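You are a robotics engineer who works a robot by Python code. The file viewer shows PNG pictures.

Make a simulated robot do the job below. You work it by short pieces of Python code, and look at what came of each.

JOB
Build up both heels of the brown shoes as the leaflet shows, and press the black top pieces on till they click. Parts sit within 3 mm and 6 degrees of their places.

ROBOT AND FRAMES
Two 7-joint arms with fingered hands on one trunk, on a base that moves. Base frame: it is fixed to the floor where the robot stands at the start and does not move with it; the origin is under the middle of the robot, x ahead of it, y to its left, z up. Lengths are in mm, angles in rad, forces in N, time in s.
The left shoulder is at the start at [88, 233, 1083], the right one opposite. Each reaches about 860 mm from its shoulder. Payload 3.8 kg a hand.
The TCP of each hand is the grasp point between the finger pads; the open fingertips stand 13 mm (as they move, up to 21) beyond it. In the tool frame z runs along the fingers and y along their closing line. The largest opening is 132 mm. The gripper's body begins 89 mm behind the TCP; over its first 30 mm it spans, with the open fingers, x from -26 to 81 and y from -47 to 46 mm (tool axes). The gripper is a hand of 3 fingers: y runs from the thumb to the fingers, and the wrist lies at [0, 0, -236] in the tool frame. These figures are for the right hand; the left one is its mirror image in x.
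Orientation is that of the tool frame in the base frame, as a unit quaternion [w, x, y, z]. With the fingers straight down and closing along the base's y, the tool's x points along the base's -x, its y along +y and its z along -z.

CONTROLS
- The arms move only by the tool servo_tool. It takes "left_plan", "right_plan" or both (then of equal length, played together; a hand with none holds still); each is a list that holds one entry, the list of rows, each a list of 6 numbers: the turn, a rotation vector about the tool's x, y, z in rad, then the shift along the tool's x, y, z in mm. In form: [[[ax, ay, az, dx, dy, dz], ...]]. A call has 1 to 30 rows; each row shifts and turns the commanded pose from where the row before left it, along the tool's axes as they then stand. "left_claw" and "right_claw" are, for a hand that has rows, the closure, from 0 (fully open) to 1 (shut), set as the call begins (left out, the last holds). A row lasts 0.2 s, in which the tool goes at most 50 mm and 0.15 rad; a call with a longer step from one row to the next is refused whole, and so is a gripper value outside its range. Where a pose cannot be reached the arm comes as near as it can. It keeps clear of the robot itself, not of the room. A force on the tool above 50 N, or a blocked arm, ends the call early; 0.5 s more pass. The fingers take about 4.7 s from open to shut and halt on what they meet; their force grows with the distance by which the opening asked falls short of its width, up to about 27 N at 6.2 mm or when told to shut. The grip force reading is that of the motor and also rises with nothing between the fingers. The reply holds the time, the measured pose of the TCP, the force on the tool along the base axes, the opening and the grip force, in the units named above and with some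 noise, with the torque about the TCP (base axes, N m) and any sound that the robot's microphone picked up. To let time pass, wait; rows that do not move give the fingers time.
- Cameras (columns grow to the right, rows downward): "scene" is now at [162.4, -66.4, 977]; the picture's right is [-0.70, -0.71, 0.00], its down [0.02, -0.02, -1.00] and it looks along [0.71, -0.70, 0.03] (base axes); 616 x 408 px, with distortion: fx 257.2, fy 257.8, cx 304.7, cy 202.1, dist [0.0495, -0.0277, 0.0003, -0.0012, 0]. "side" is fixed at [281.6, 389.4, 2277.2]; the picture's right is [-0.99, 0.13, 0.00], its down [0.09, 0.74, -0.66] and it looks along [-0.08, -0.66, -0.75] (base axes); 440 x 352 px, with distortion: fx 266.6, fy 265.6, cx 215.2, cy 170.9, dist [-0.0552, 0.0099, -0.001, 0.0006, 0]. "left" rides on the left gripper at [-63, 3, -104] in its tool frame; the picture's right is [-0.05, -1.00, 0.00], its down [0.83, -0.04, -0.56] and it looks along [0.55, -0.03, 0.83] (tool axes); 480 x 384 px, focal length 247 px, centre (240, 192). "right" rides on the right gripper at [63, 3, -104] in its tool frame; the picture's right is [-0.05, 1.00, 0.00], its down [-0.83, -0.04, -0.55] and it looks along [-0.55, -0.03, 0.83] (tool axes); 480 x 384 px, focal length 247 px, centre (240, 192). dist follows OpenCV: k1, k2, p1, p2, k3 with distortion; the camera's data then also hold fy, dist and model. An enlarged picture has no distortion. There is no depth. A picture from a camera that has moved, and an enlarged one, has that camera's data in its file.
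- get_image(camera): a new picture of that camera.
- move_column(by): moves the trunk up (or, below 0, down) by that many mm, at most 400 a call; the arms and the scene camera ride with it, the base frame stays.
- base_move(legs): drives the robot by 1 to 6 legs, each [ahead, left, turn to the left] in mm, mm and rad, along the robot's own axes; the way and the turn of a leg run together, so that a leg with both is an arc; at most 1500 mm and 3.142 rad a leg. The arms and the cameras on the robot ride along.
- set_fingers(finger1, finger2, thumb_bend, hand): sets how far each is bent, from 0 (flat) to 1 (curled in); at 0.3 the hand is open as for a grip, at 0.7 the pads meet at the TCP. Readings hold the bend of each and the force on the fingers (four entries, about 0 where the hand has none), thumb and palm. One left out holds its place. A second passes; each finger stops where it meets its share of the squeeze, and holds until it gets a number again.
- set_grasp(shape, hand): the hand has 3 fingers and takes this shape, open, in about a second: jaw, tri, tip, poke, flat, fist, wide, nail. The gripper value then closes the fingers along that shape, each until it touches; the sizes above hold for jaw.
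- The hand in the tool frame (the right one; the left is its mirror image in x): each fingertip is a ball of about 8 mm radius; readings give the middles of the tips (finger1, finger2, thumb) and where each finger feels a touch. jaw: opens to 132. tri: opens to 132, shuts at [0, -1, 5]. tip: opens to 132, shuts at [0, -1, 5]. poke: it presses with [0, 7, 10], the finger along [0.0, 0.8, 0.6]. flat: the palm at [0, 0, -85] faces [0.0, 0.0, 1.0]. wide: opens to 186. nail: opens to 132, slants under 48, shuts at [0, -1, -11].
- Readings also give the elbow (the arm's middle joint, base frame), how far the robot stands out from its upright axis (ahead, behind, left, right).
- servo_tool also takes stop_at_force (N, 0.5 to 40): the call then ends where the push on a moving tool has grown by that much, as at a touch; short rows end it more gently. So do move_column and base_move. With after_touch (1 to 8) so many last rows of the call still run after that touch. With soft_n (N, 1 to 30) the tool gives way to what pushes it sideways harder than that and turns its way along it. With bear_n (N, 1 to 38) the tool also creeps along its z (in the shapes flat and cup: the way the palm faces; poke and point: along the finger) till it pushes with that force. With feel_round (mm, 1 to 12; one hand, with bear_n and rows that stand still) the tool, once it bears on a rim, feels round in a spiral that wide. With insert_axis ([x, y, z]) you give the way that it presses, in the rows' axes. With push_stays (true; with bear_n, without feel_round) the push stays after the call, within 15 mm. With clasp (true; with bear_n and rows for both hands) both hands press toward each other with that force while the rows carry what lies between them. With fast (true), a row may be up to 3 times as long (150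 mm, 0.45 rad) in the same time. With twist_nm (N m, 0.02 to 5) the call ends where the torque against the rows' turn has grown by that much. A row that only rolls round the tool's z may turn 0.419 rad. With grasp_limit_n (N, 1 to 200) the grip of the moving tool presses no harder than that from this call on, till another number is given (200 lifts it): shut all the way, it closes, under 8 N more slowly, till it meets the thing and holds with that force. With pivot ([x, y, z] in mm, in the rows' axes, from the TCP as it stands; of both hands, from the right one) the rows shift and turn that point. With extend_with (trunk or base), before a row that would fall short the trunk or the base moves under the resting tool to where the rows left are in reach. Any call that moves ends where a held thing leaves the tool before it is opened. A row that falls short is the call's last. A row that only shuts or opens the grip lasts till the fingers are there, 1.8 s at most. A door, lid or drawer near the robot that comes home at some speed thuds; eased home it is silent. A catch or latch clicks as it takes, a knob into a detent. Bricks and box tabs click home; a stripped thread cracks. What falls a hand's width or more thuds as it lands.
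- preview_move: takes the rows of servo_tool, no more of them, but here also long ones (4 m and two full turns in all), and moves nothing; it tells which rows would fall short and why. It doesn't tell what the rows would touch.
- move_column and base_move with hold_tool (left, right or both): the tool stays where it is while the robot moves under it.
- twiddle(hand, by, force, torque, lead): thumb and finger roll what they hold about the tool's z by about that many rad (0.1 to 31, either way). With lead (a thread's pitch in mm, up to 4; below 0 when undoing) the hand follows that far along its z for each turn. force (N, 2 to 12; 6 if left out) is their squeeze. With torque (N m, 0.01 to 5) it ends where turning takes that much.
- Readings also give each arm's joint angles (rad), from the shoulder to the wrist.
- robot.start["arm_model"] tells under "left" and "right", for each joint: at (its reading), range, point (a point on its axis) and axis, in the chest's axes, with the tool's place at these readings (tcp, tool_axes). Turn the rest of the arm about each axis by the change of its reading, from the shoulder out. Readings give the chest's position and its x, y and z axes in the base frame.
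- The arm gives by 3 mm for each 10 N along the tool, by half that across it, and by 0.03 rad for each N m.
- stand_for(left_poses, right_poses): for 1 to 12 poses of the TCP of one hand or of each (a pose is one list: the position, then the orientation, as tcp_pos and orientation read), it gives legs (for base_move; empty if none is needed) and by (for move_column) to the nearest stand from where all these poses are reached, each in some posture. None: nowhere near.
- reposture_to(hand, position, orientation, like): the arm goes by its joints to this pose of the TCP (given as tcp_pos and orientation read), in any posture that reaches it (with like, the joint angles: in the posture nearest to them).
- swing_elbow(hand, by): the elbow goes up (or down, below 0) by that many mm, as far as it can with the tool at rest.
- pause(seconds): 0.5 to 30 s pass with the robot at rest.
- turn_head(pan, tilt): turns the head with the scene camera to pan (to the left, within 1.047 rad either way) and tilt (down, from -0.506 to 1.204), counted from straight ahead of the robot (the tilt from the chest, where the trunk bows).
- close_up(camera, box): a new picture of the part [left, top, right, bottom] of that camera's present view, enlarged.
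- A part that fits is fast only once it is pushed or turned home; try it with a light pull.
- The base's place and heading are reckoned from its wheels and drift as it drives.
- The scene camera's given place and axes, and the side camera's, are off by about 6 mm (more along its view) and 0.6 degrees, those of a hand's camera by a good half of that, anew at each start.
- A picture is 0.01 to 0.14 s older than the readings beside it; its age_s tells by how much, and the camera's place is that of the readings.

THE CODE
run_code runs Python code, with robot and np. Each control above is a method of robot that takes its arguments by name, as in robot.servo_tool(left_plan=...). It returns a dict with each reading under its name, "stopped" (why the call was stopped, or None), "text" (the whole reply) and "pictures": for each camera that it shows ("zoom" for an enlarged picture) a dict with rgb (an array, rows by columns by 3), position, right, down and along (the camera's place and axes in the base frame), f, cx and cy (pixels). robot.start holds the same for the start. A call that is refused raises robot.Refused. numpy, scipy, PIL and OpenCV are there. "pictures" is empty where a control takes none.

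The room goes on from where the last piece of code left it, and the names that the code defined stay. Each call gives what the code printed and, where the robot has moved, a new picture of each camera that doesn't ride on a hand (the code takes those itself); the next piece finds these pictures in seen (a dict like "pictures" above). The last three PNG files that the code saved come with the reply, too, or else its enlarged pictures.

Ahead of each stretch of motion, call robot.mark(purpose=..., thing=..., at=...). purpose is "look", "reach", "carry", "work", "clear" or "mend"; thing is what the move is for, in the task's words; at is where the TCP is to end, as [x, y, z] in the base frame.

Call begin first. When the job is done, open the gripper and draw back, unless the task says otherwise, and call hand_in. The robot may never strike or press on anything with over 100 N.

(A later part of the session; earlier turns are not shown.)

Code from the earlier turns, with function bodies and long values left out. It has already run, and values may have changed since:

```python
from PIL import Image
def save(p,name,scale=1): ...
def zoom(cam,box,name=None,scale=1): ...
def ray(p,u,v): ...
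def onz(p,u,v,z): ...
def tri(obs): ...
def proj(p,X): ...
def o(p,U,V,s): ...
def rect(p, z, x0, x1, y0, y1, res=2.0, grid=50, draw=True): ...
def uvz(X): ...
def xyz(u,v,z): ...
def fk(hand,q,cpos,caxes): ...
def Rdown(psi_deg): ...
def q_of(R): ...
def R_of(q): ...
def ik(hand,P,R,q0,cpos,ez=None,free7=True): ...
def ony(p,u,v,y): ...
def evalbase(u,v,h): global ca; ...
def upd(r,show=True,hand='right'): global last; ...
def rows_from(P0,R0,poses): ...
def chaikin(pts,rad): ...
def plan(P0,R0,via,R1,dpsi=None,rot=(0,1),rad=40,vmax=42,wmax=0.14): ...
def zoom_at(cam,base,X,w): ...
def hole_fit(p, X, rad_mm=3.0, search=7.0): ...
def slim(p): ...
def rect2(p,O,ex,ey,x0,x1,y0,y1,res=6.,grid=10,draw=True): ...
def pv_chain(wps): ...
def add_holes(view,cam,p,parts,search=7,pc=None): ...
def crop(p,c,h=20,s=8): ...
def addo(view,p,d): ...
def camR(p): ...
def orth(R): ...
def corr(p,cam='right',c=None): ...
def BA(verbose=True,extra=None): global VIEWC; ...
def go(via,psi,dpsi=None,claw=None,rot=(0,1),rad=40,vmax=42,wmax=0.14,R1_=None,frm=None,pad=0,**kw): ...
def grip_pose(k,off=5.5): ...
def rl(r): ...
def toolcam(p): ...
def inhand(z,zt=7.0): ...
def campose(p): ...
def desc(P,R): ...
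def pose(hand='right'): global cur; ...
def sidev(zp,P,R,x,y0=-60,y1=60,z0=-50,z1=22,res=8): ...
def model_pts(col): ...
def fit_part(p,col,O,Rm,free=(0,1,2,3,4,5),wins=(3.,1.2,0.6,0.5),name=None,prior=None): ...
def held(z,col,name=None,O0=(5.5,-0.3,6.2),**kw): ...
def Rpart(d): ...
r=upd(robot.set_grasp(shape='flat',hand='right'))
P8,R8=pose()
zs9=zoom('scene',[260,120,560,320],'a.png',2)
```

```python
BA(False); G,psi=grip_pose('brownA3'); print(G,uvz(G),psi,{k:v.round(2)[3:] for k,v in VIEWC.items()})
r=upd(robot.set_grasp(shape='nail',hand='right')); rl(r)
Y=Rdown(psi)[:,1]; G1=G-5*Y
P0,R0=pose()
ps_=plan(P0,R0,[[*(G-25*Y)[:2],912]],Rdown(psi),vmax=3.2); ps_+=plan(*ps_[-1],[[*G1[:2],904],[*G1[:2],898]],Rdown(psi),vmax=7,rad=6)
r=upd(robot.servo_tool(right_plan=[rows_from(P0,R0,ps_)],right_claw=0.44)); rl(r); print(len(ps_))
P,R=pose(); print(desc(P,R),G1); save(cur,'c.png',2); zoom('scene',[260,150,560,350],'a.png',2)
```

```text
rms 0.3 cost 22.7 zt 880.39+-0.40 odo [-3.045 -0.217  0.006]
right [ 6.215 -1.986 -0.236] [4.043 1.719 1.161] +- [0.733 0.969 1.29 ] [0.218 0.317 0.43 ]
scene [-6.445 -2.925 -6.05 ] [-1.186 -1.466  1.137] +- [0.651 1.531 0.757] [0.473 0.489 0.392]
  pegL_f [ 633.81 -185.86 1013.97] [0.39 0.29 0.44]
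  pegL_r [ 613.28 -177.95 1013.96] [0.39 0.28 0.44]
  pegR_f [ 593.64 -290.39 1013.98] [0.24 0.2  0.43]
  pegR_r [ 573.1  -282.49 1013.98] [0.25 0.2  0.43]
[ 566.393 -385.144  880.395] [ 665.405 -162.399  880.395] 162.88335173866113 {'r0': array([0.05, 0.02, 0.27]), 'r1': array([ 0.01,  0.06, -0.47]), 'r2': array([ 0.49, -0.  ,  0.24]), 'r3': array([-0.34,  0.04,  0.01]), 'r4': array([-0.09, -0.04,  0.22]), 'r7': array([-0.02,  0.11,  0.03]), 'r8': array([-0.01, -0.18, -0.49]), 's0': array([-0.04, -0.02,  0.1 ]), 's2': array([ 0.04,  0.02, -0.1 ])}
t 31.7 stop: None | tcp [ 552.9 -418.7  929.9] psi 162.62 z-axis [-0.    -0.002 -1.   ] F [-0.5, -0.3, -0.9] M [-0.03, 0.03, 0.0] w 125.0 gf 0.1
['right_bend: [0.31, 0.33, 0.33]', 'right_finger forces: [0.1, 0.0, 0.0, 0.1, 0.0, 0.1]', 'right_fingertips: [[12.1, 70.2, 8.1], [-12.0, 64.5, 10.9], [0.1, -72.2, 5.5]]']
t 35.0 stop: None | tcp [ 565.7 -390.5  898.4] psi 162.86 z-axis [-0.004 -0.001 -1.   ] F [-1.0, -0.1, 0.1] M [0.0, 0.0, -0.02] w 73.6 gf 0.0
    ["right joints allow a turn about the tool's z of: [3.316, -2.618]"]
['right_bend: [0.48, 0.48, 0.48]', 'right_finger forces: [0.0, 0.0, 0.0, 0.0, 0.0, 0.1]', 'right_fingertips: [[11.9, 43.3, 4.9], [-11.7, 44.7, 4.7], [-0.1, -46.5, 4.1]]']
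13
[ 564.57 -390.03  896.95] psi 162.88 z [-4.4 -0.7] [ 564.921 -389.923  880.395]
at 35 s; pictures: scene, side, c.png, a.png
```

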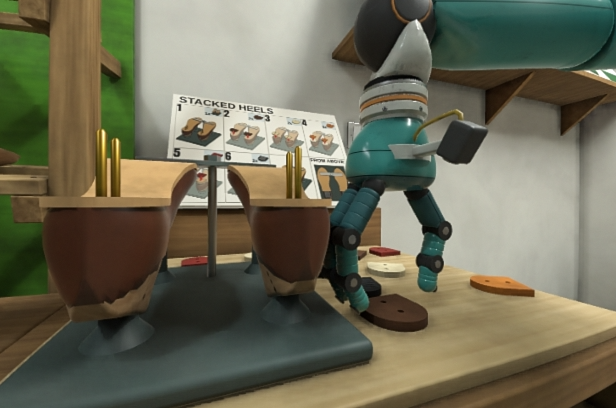

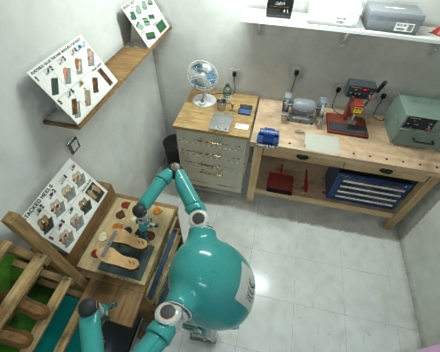

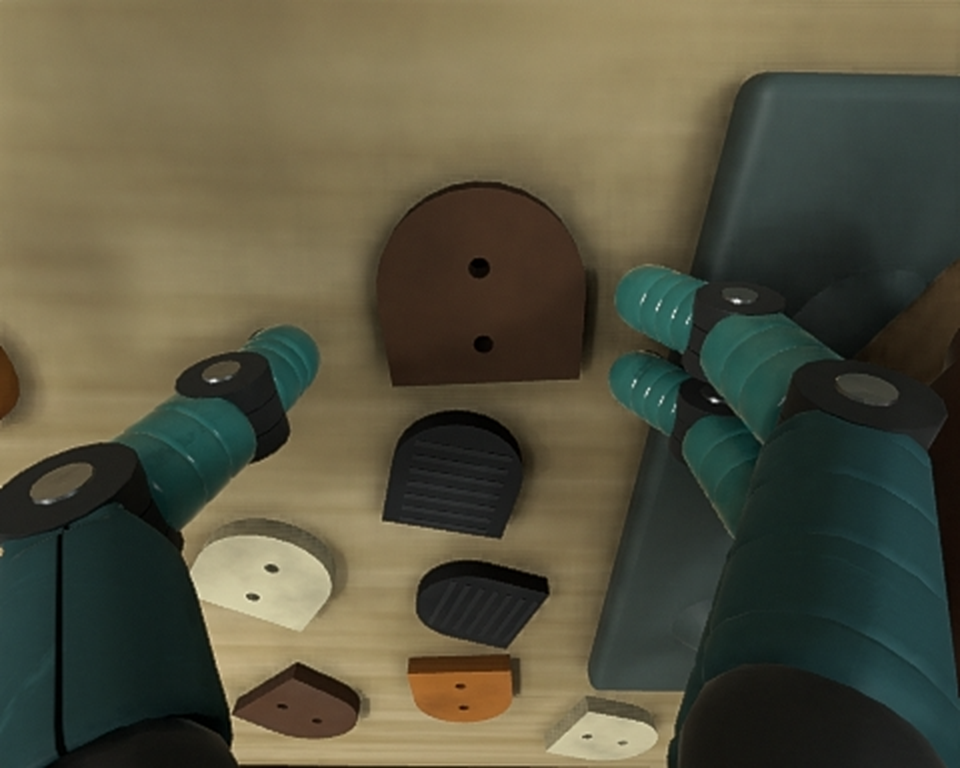

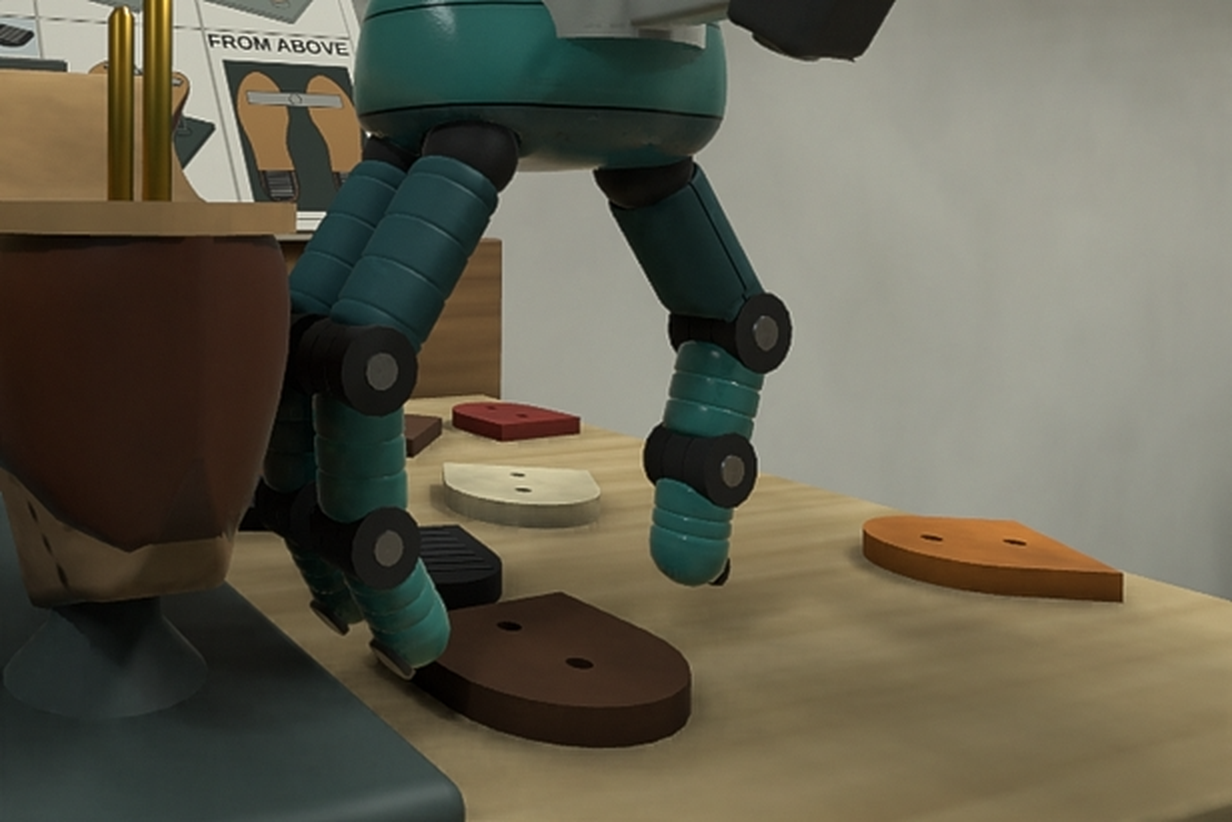

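```python
rows=[[0,0,0,0,0,4],[0,0,0,0,-0.5,3.5],[0,0,0,0,-2,1.6]]+[[0,0,0,0,-d,0] for d in (3,5,6,6,4,2)]
r=upd(robot.servo_tool(right_plan=[rows])); rl(r)
P,R=pose(); print(desc(P,R)); z=zoom('right',[140,85,340,245]); O,Rm=held(z,'brown','c.png',O0=(5.5,8.5,7.3))
zoom('scene',[260,150,560,350],'a.png',2)
```

```text
t 37.1 stop: None | tcp [ 557.1 -416.9  887.5] psi 163.09 z-axis [-0.004  0.003 -1.   ] F [-0.8, -0.3, 0.0] M [0.01, -0.04, -0.01] w 73.7 gf 0.0
    ["right joints allow a turn about the tool's z of: [3.316, -2.618]"]
['right_bend: [0.48, 0.48, 0.48]', 'right_finger forces: [0.1, 0.0, 0.1, 0.1, 0.0, 0.0]', 'right_fingertips: [[12.5, 45.1, 4.7], [-11.7, 44.7, 4.7], [-0.1, -46.5, 4.1]]']
[ 555.31 -416.98  888.52] psi 163.00 z [-2.5  1.5]
   held [ 5.5  10.06  7.28] rot(deg,tool) [0.05 0.52 0.09] 0.037 {0: (24, -0.029), 1: (12, 0.003), 2: (15, -0.001), 3: (56, 0.003), 4: (30, -0.011), 5: (30, -0.015)}
at 37 s; pictures: scene, side, c.png, a.png
```

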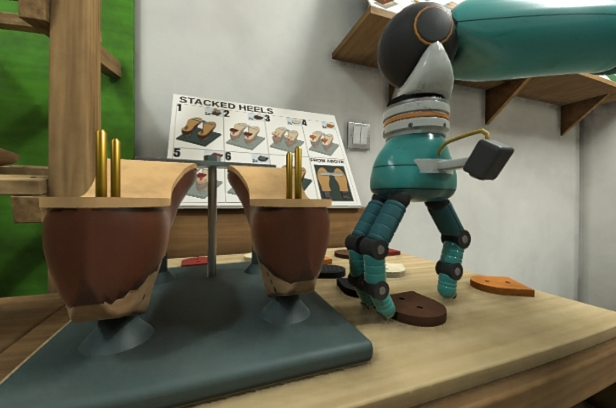

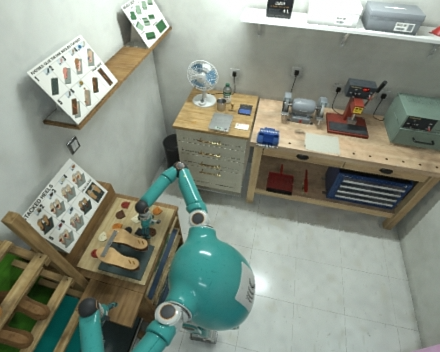

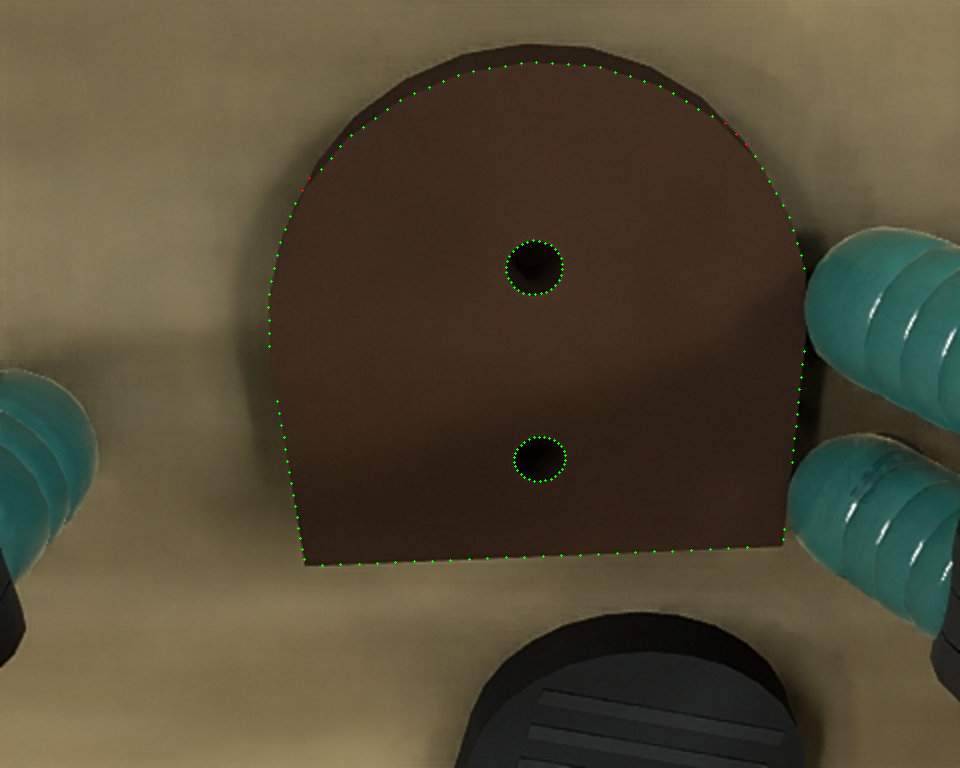

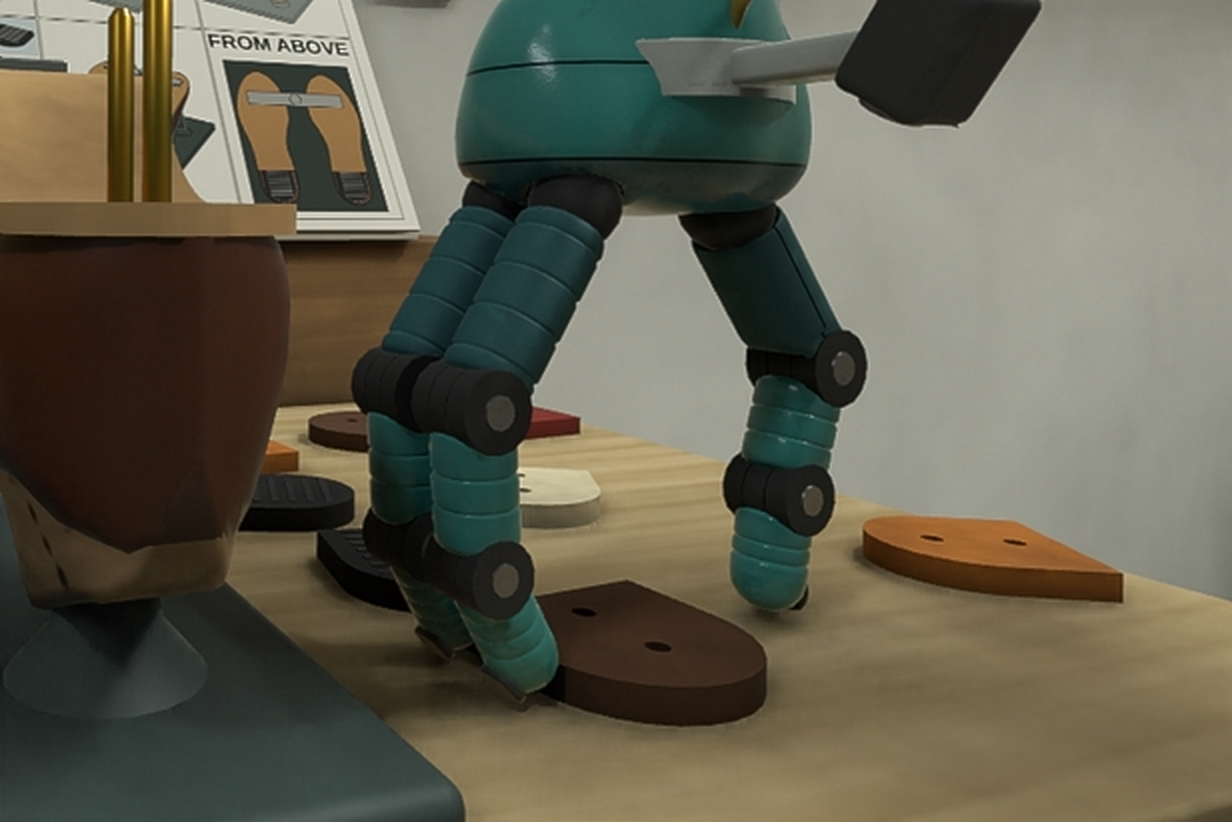

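```python
rows=[[0,0,0,0,5.5,0],[0,0,0,0,4.8,0],[0,0,0,0,0,2],[0,0,0,0,0,3]]
r=upd(robot.servo_tool(right_plan=[rows],right_claw=0.576)); rl(r)
P,R=pose(); print(desc(P,R)); z=zoom('right',[140,85,340,245]); O,Rm=held(z,'brown','c.png',O0=(5.5,0,2.3))
zs9=zoom('scene',[320,200,520,333],'a.png',2)
Image.fromarray(np.hstack([sidev(zs9,P,R,12,15,85,-60,20,10),sidev(zs9,P,R,0,-85,-15,-60,20,10)])).save('b.png')
```

```text
t 38.4 stop: None | tcp [ 559.8 -406.8  883.1] psi 163.09 z-axis [-0.004  0.003 -1.   ] F [0.5, 0.3, 0.4] M [-0.02, 0.0, -0.02] w 57.3 gf 0.0
    ["right joints allow a turn about the tool's z of: [3.316, -2.618]"]
['right_bend: [0.57, 0.56, 0.42]', 'right_finger forces: [0.0, 0.1, 0.0, 0.0, 0.1, 0.0]', 'right_fingertips: [[11.3, 34.9, -5.1], [-11.9, 34.3, -4.5], [0.3, -35.5, -5.0]]']
[ 558.91 -405.72  882.57] psi 163.01 z [-3.5  0.9]
   held [ 5.42 -0.06  2.14] rot(deg,tool) [ 0.14  0.59 -0.03] 0.039 {0: (24, -0.022), 1: (10, 0.022), 2: (8, 0.011), 3: (55, -0.005), 4: (30, -0.017), 5: (30, -0.012)}
at 38 s; pictures: scene, side, c.png, a.png, b.png
```

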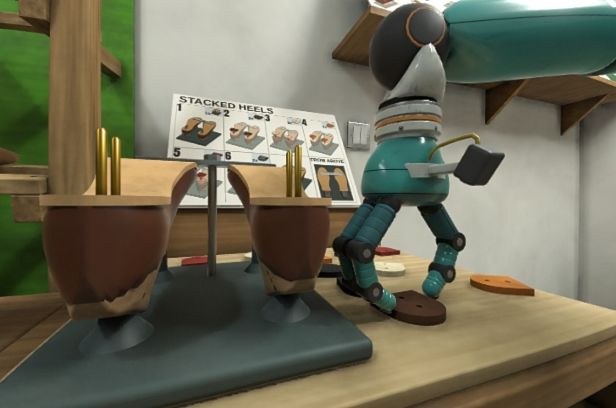

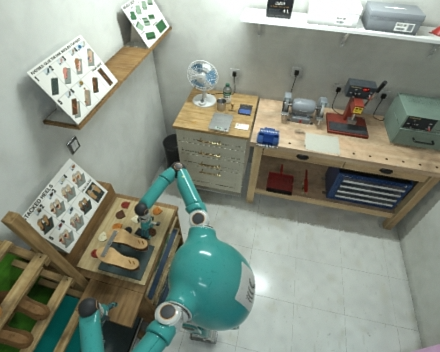

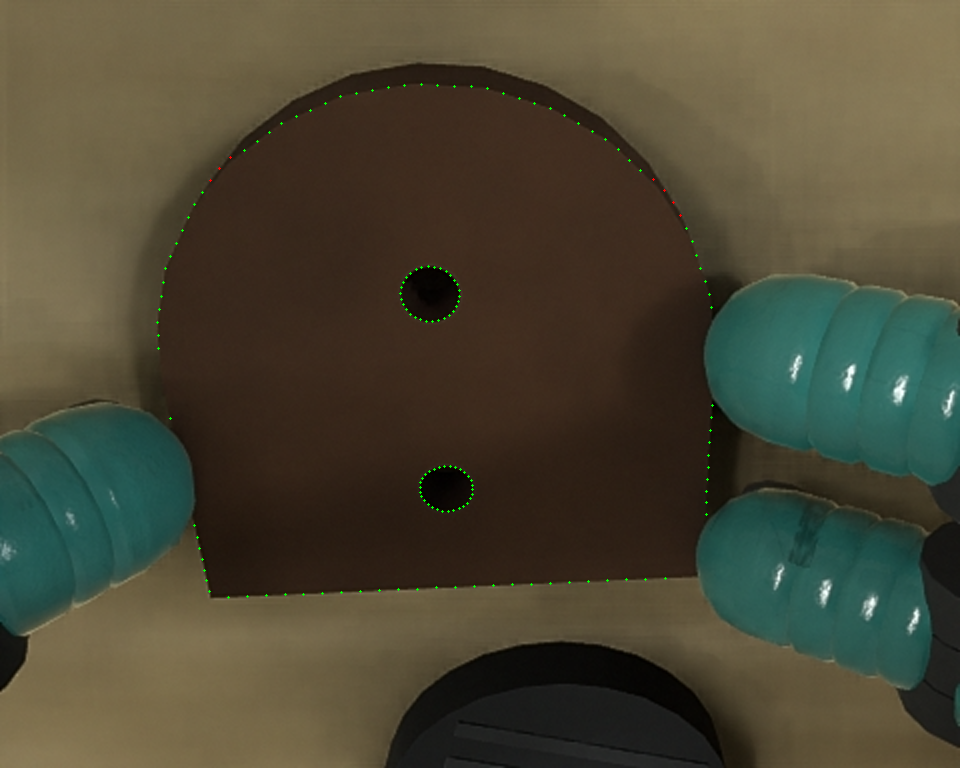

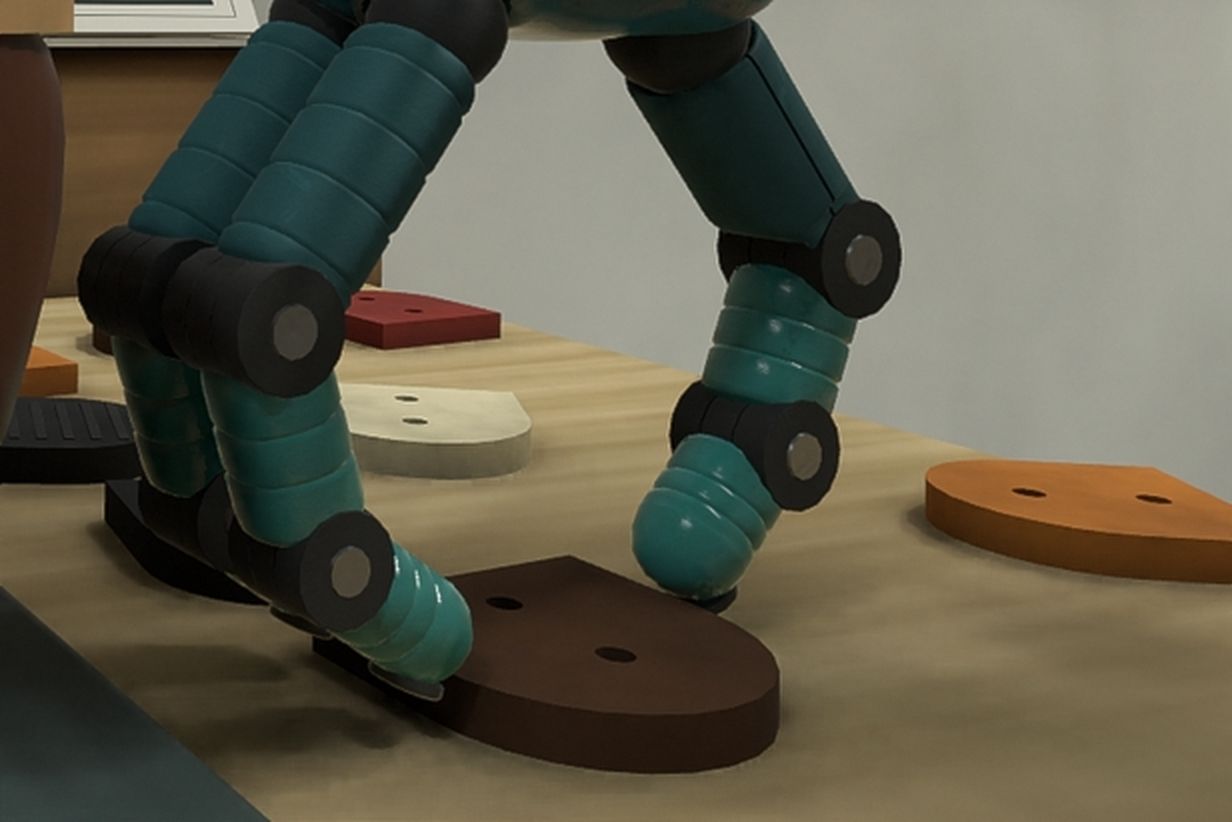

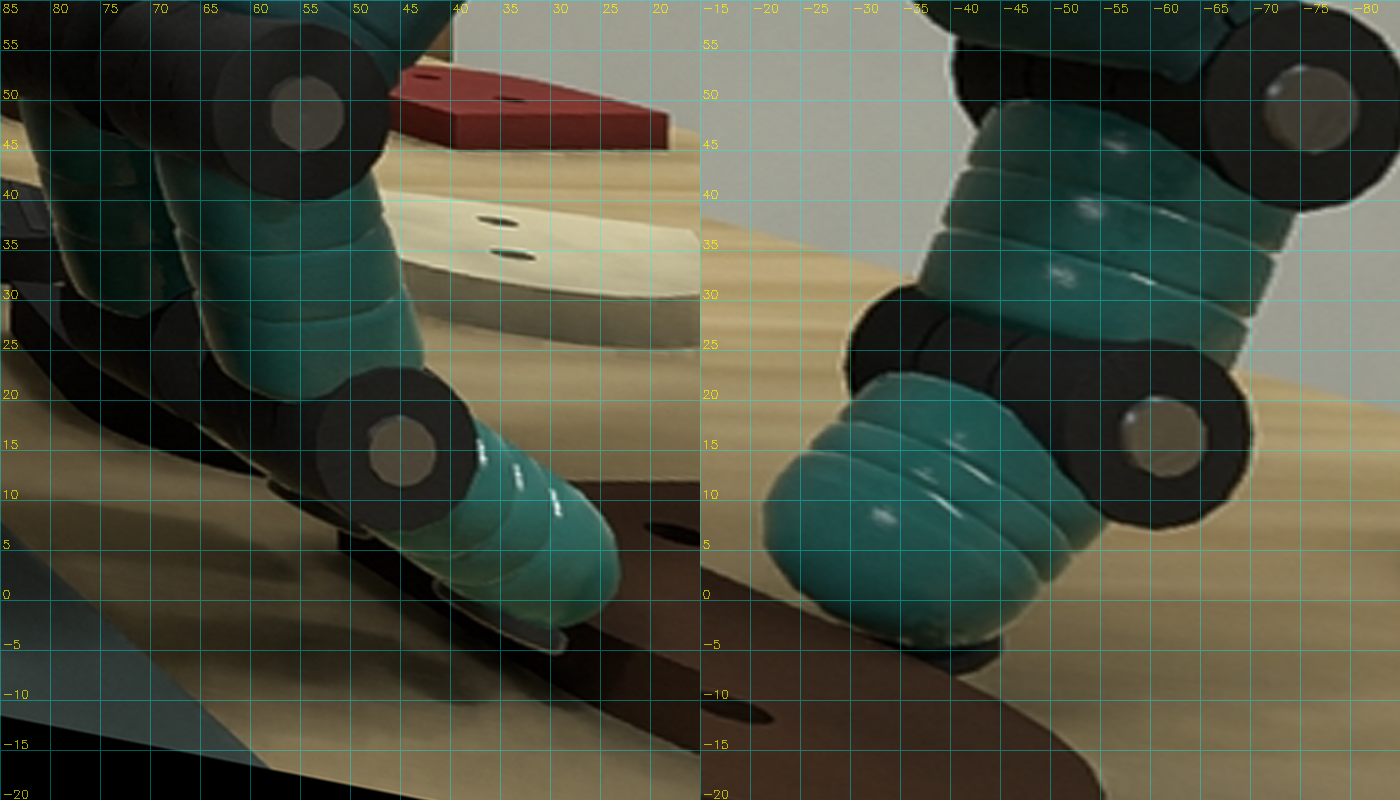

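```python
r=upd(robot.servo_tool(right_plan=[[[0,0,0,0,0.2,2.5],[0,0,0,0,0.2,2],[0,0,0,0,0,1],[0,0,0,0,0,0.7],[0,0,0,0,0,0.5]]])); rl(r)
P,R=pose(); print(desc(P,R)); z=zoom('right',[140,85,340,245]); O,Rm=held(z,'brown',O0=(5.5,0,-3))
zs9=zoom('scene',[345,260,465,340],'a.png',2)
```

```text
t 39.5 stop: None | tcp [ 560.2 -405.5  875.9] psi 163.09 z-axis [-0.002  0.002 -1.   ] F [0.2, 0.6, 1.2] M [-0.05, 0.01, 0.02] w 55.7 gf 0.1
    ["right joints allow a turn about the tool's z of: [3.316, -2.618]"]
['right_bend: [0.55, 0.55, 0.42]', 'right_finger forces: [0.0, 0.0, 0.1, 0.1, 1.2, 0.0]', 'right_fingertips: [[12.0, 35.6, -4.5], [-11.0, 35.7, -5.2], [0.2, -36.8, -6.2]]', 'right_touch: [-, -, [-0.9, -34.0, 3.9]]']
[ 560.4  -406.19  875.97] psi 162.98 z [-0.7 -0.4]
   held [ 5.54 -0.73 -4.44] rot(deg,tool) [ 0.13  0.45 -0.22] 0.033 {0: (24, -0.026), 1: (18, 0.012), 2: (12, 0.01), 3: (59, -0.018), 4: (30, -0.021), 5: (30, -0.001)}
at 40 s; pictures: scene, side, a.png
```

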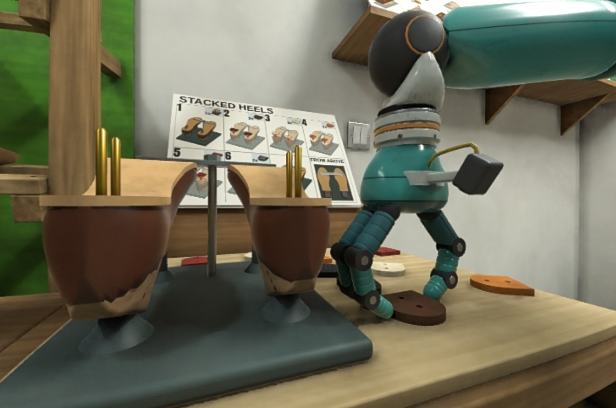

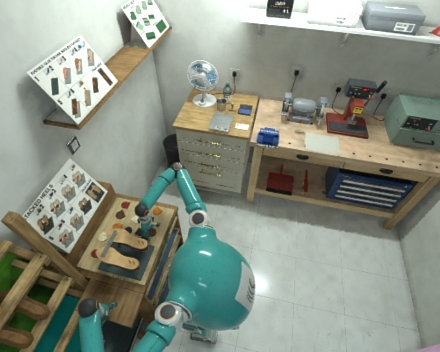

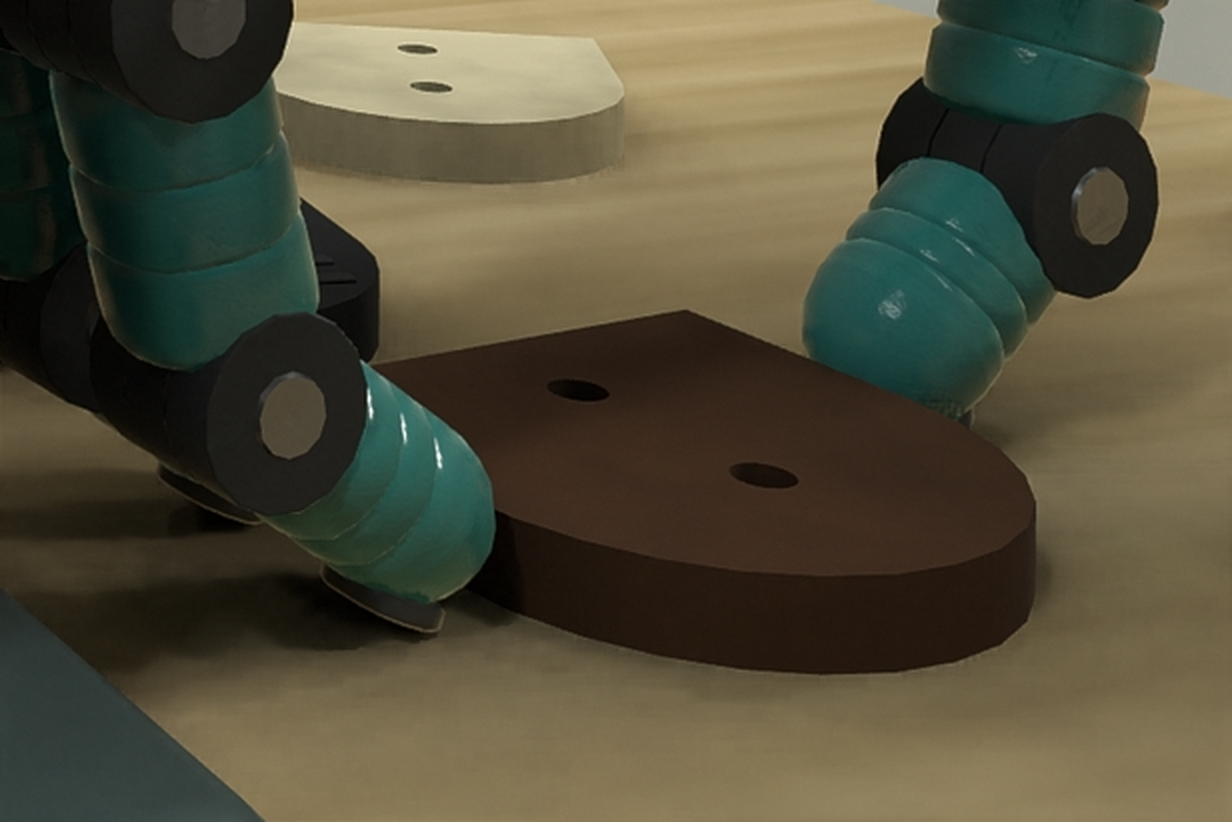

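```python
r=upd(robot.servo_tool(right_plan=[[[0,0,0,0,0,1.0],[0,0,0,0,0,0.6]]])); rl(r)
r=upd(robot.servo_tool(right_plan=[[[0.]*6]],right_claw=1.0,grasp_limit_n=6)); rl(r)
P,R=pose(); print(desc(P,R)); z=zoom('right',[140,85,340,245]); O,Rm=held(z,'brown','c.png',O0=(5.5,0,-5))
zs9=zoom('scene',[345,260,465,340],'a.png',2)
```

```text
t 40.2 stop: None | tcp [ 561.3 -406.3  875. ] psi 163.09 z-axis [-0.002  0.    -1.   ] F [-0.4, 0.4, 4.0] M [0.0, -0.02, 0.0] w 55.7 gf 0.1
    ["right joints allow a turn about the tool's z of: [3.316, -2.618]"]
['right_bend: [0.55, 0.55, 0.42]', 'right_finger forces: [1.4, 0.9, 0.0, 0.0, 1.9, 0.0]', 'right_fingertips: [[12.6, 34.2, -4.7], [-12.2, 35.8, -6.6], [-0.1, -37.6, -7.0]]', 'right_touch: [[10.6, 32.8, 4.1], [-11.7, 33.1, 2.9], [0.0, -35.2, 2.8]]']
t 41.2 stop: None | tcp [ 560.2 -407.2  874.4] psi 162.86 z-axis [-0.004  0.001 -1.   ] F [0.2, -0.8, -0.1] M [-0.03, 0.01, -0.04] w 52.2 gf 5.9
    ["right joints allow a turn about the tool's z of: [3.316, -2.618]"]
['right_bend: [0.57, 0.57, 0.42]', 'right_finger forces: [1.9, 2.2, 0.1, 0.0, 4.2, 0.1]', 'right_fingertips: [[11.6, 33.6, -8.5], [-11.8, 33.2, -8.1], [0.4, -34.4, -7.8]]', 'right_touch: [[11.3, 27.5, -5.9], [-12.0, 26.3, -7.1], [-0.5, -27.5, -6.7]]']
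[ 558.9  -406.72  874.04] psi 162.97 z [-1.6 -1.5]
   held [ 5.33 -0.13 -6.65] rot(deg,tool) [-0.55  0.4   0.33] 0.035 {0: (24, -0.028), 1: (8, 0.033), 2: (9, 0.007), 3: (53, -0.016), 4: (30, -0.006), 5: (30, -0.013)}
at 41 s; pictures: scene, side, c.png, a.png
```

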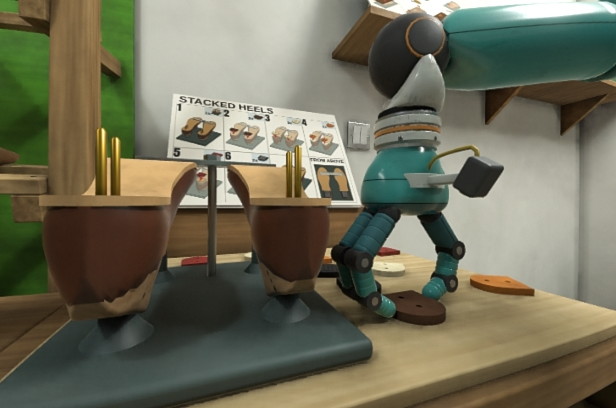

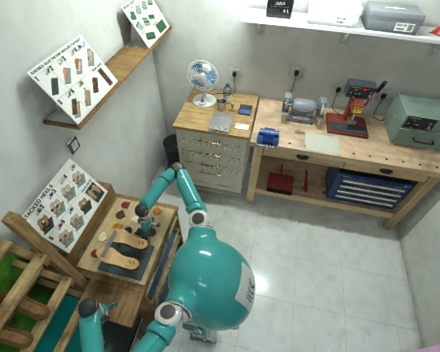

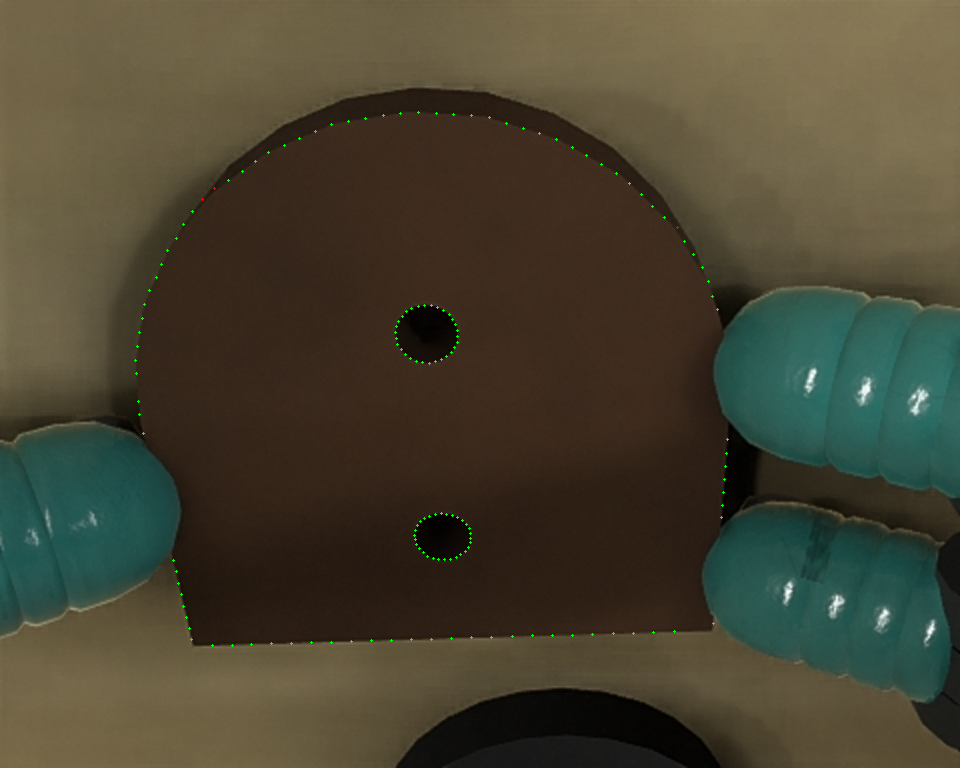

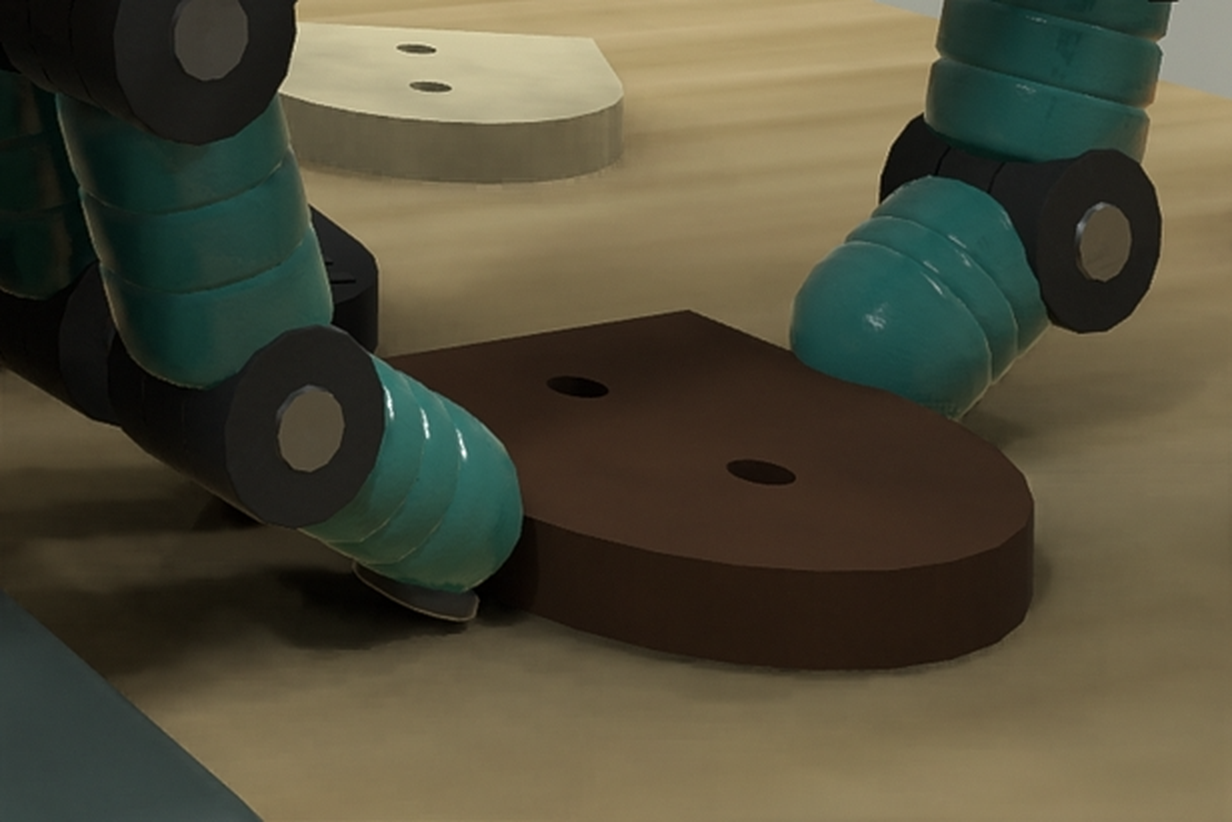

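```python
def chk(col,name=None,z0=-6.6):
    z=zoom('right',[140,95,340,255]); return held(z,col,name,O0=(5.5,0,z0))
r=upd(robot.servo_tool(right_plan=[[[0,0,0,0,0,-d] for d in (1,2,2,2,1)]])); rl(r); chk('brown')
zs9=zoom('scene',[345,250,465,330],'a.png',2)
```

```text
t 42.5 stop: None | tcp [ 559.8 -407.1  882. ] psi 162.98 z-axis [-0.002  0.002 -1.   ] F [0.0, 0.6, -0.2] M [-0.01, 0.07, -0.01] w 51.4 gf 5.6
    ["right joints allow a turn about the tool's z of: [3.316, -2.618]"]
['right_bend: [0.58, 0.58, 0.42]', 'right_finger forces: [2.2, 2.5, 0.1, 0.1, 4.5, 0.0]', 'right_fingertips: [[11.8, 32.8, -8.7], [-13.0, 33.5, -8.6], [-0.3, -34.7, -8.9]]', 'right_touch: [[11.4, 26.3, -8.0], [-11.9, 26.5, -8.4], [-0.1, -28.3, -5.8]]']
   held [ 5.28 -0.63 -7.65] rot(deg,tool) [-1.26  0.05  0.36] 0.039 {0: (24, -0.037), 1: (7, -0.021), 2: (9, 0.02), 3: (52, 0.0), 4: (30, -0.008), 5: (30, -0.012)}
at 43 s; pictures: scene, side, a.png
```

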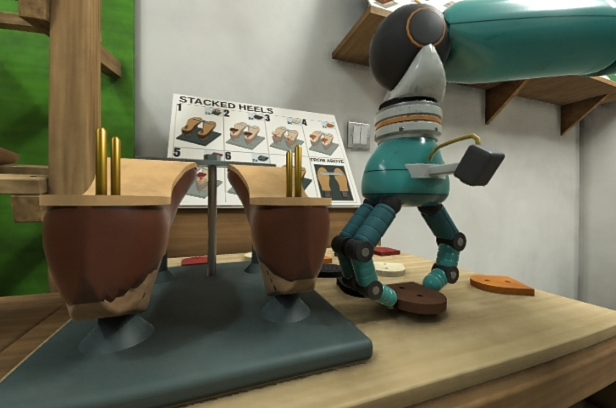

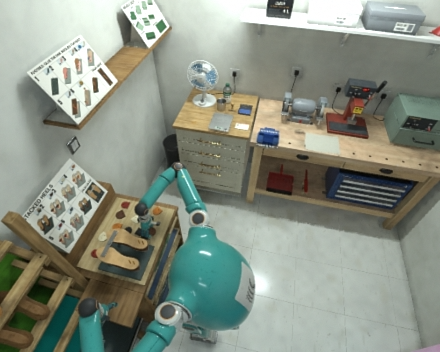

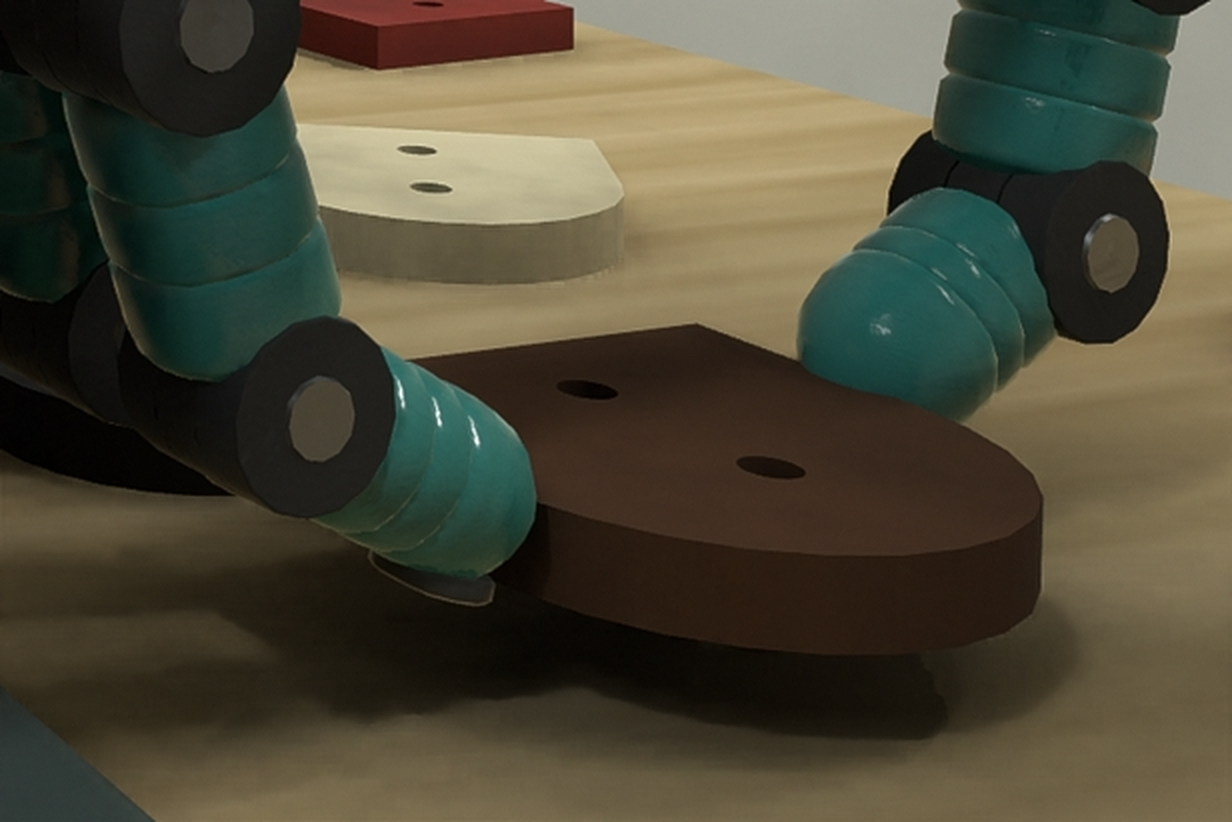

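```python
r=upd(robot.pause(seconds=1.0)); rl(r); chk('brown',z0=-7.6)
r=upd(robot.pause(seconds=2.0)); rl(r); chk('brown','c.png',z0=-7.6)
zs9=zoom('scene',[345,250,465,330],'a.png',2)
```

```text
t 43.5 stop: None | tcp [ 559.7 -407.1  881.8] psi 162.86 z-axis [-0.002  0.002 -1.   ] F [0.1, 0.4, 0.4] M [0.01, -0.01, 0.01] w 51.4 gf 5.7
['right_bend: [0.58, 0.58, 0.42]', 'right_finger forces: [2.1, 2.5, 0.1, 0.0, 4.5, 0.1]', 'right_fingertips: [[11.8, 32.8, -8.7], [-13.0, 33.5, -8.6], [-0.3, -34.7, -8.9]]', 'right_touch: [[10.9, 25.4, -8.5], [-12.1, 27.2, -8.4], [-0.2, -27.8, -6.4]]']
   held [ 5.27 -0.64 -7.64] rot(deg,tool) [-1.28  0.04  0.36] 0.037 {0: (24, -0.041), 1: (7, -0.014), 2: (9, 0.026), 3: (52, -0.01), 4: (30, -0.021), 5: (30, -0.012)}
t 45.5 stop: None | tcp [ 559.7 -407.1  881.8] psi 162.98 z-axis [-0.002 -0.002 -1.   ] F [-0.1, -0.3, -0.3] M [0.0, -0.01, -0.02] w 51.4 gf 5.6
['right_bend: [0.57, 0.57, 0.42]', 'right_finger forces: [2.0, 2.4, 0.1, 0.0, 4.4, 0.0]', 'right_fingertips: [[12.3, 32.6, -8.3], [-11.5, 33.8, -8.4], [-0.2, -33.7, -9.5]]', 'right_touch: [[11.0, 27.3, -7.2], [-11.7, 26.8, -7.2], [0.1, -28.2, -7.9]]']
   held [ 5.32 -0.02 -7.9 ] rot(deg,tool) [0.7  0.26 0.34] 0.047 {0: (24, -0.026), 1: (7, -0.008), 2: (9, 0.019), 3: (53, -0.006), 4: (30, -0.013), 5: (30, -0.014)}
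at 46 s; pictures: scene, side, c.png, a.png
```

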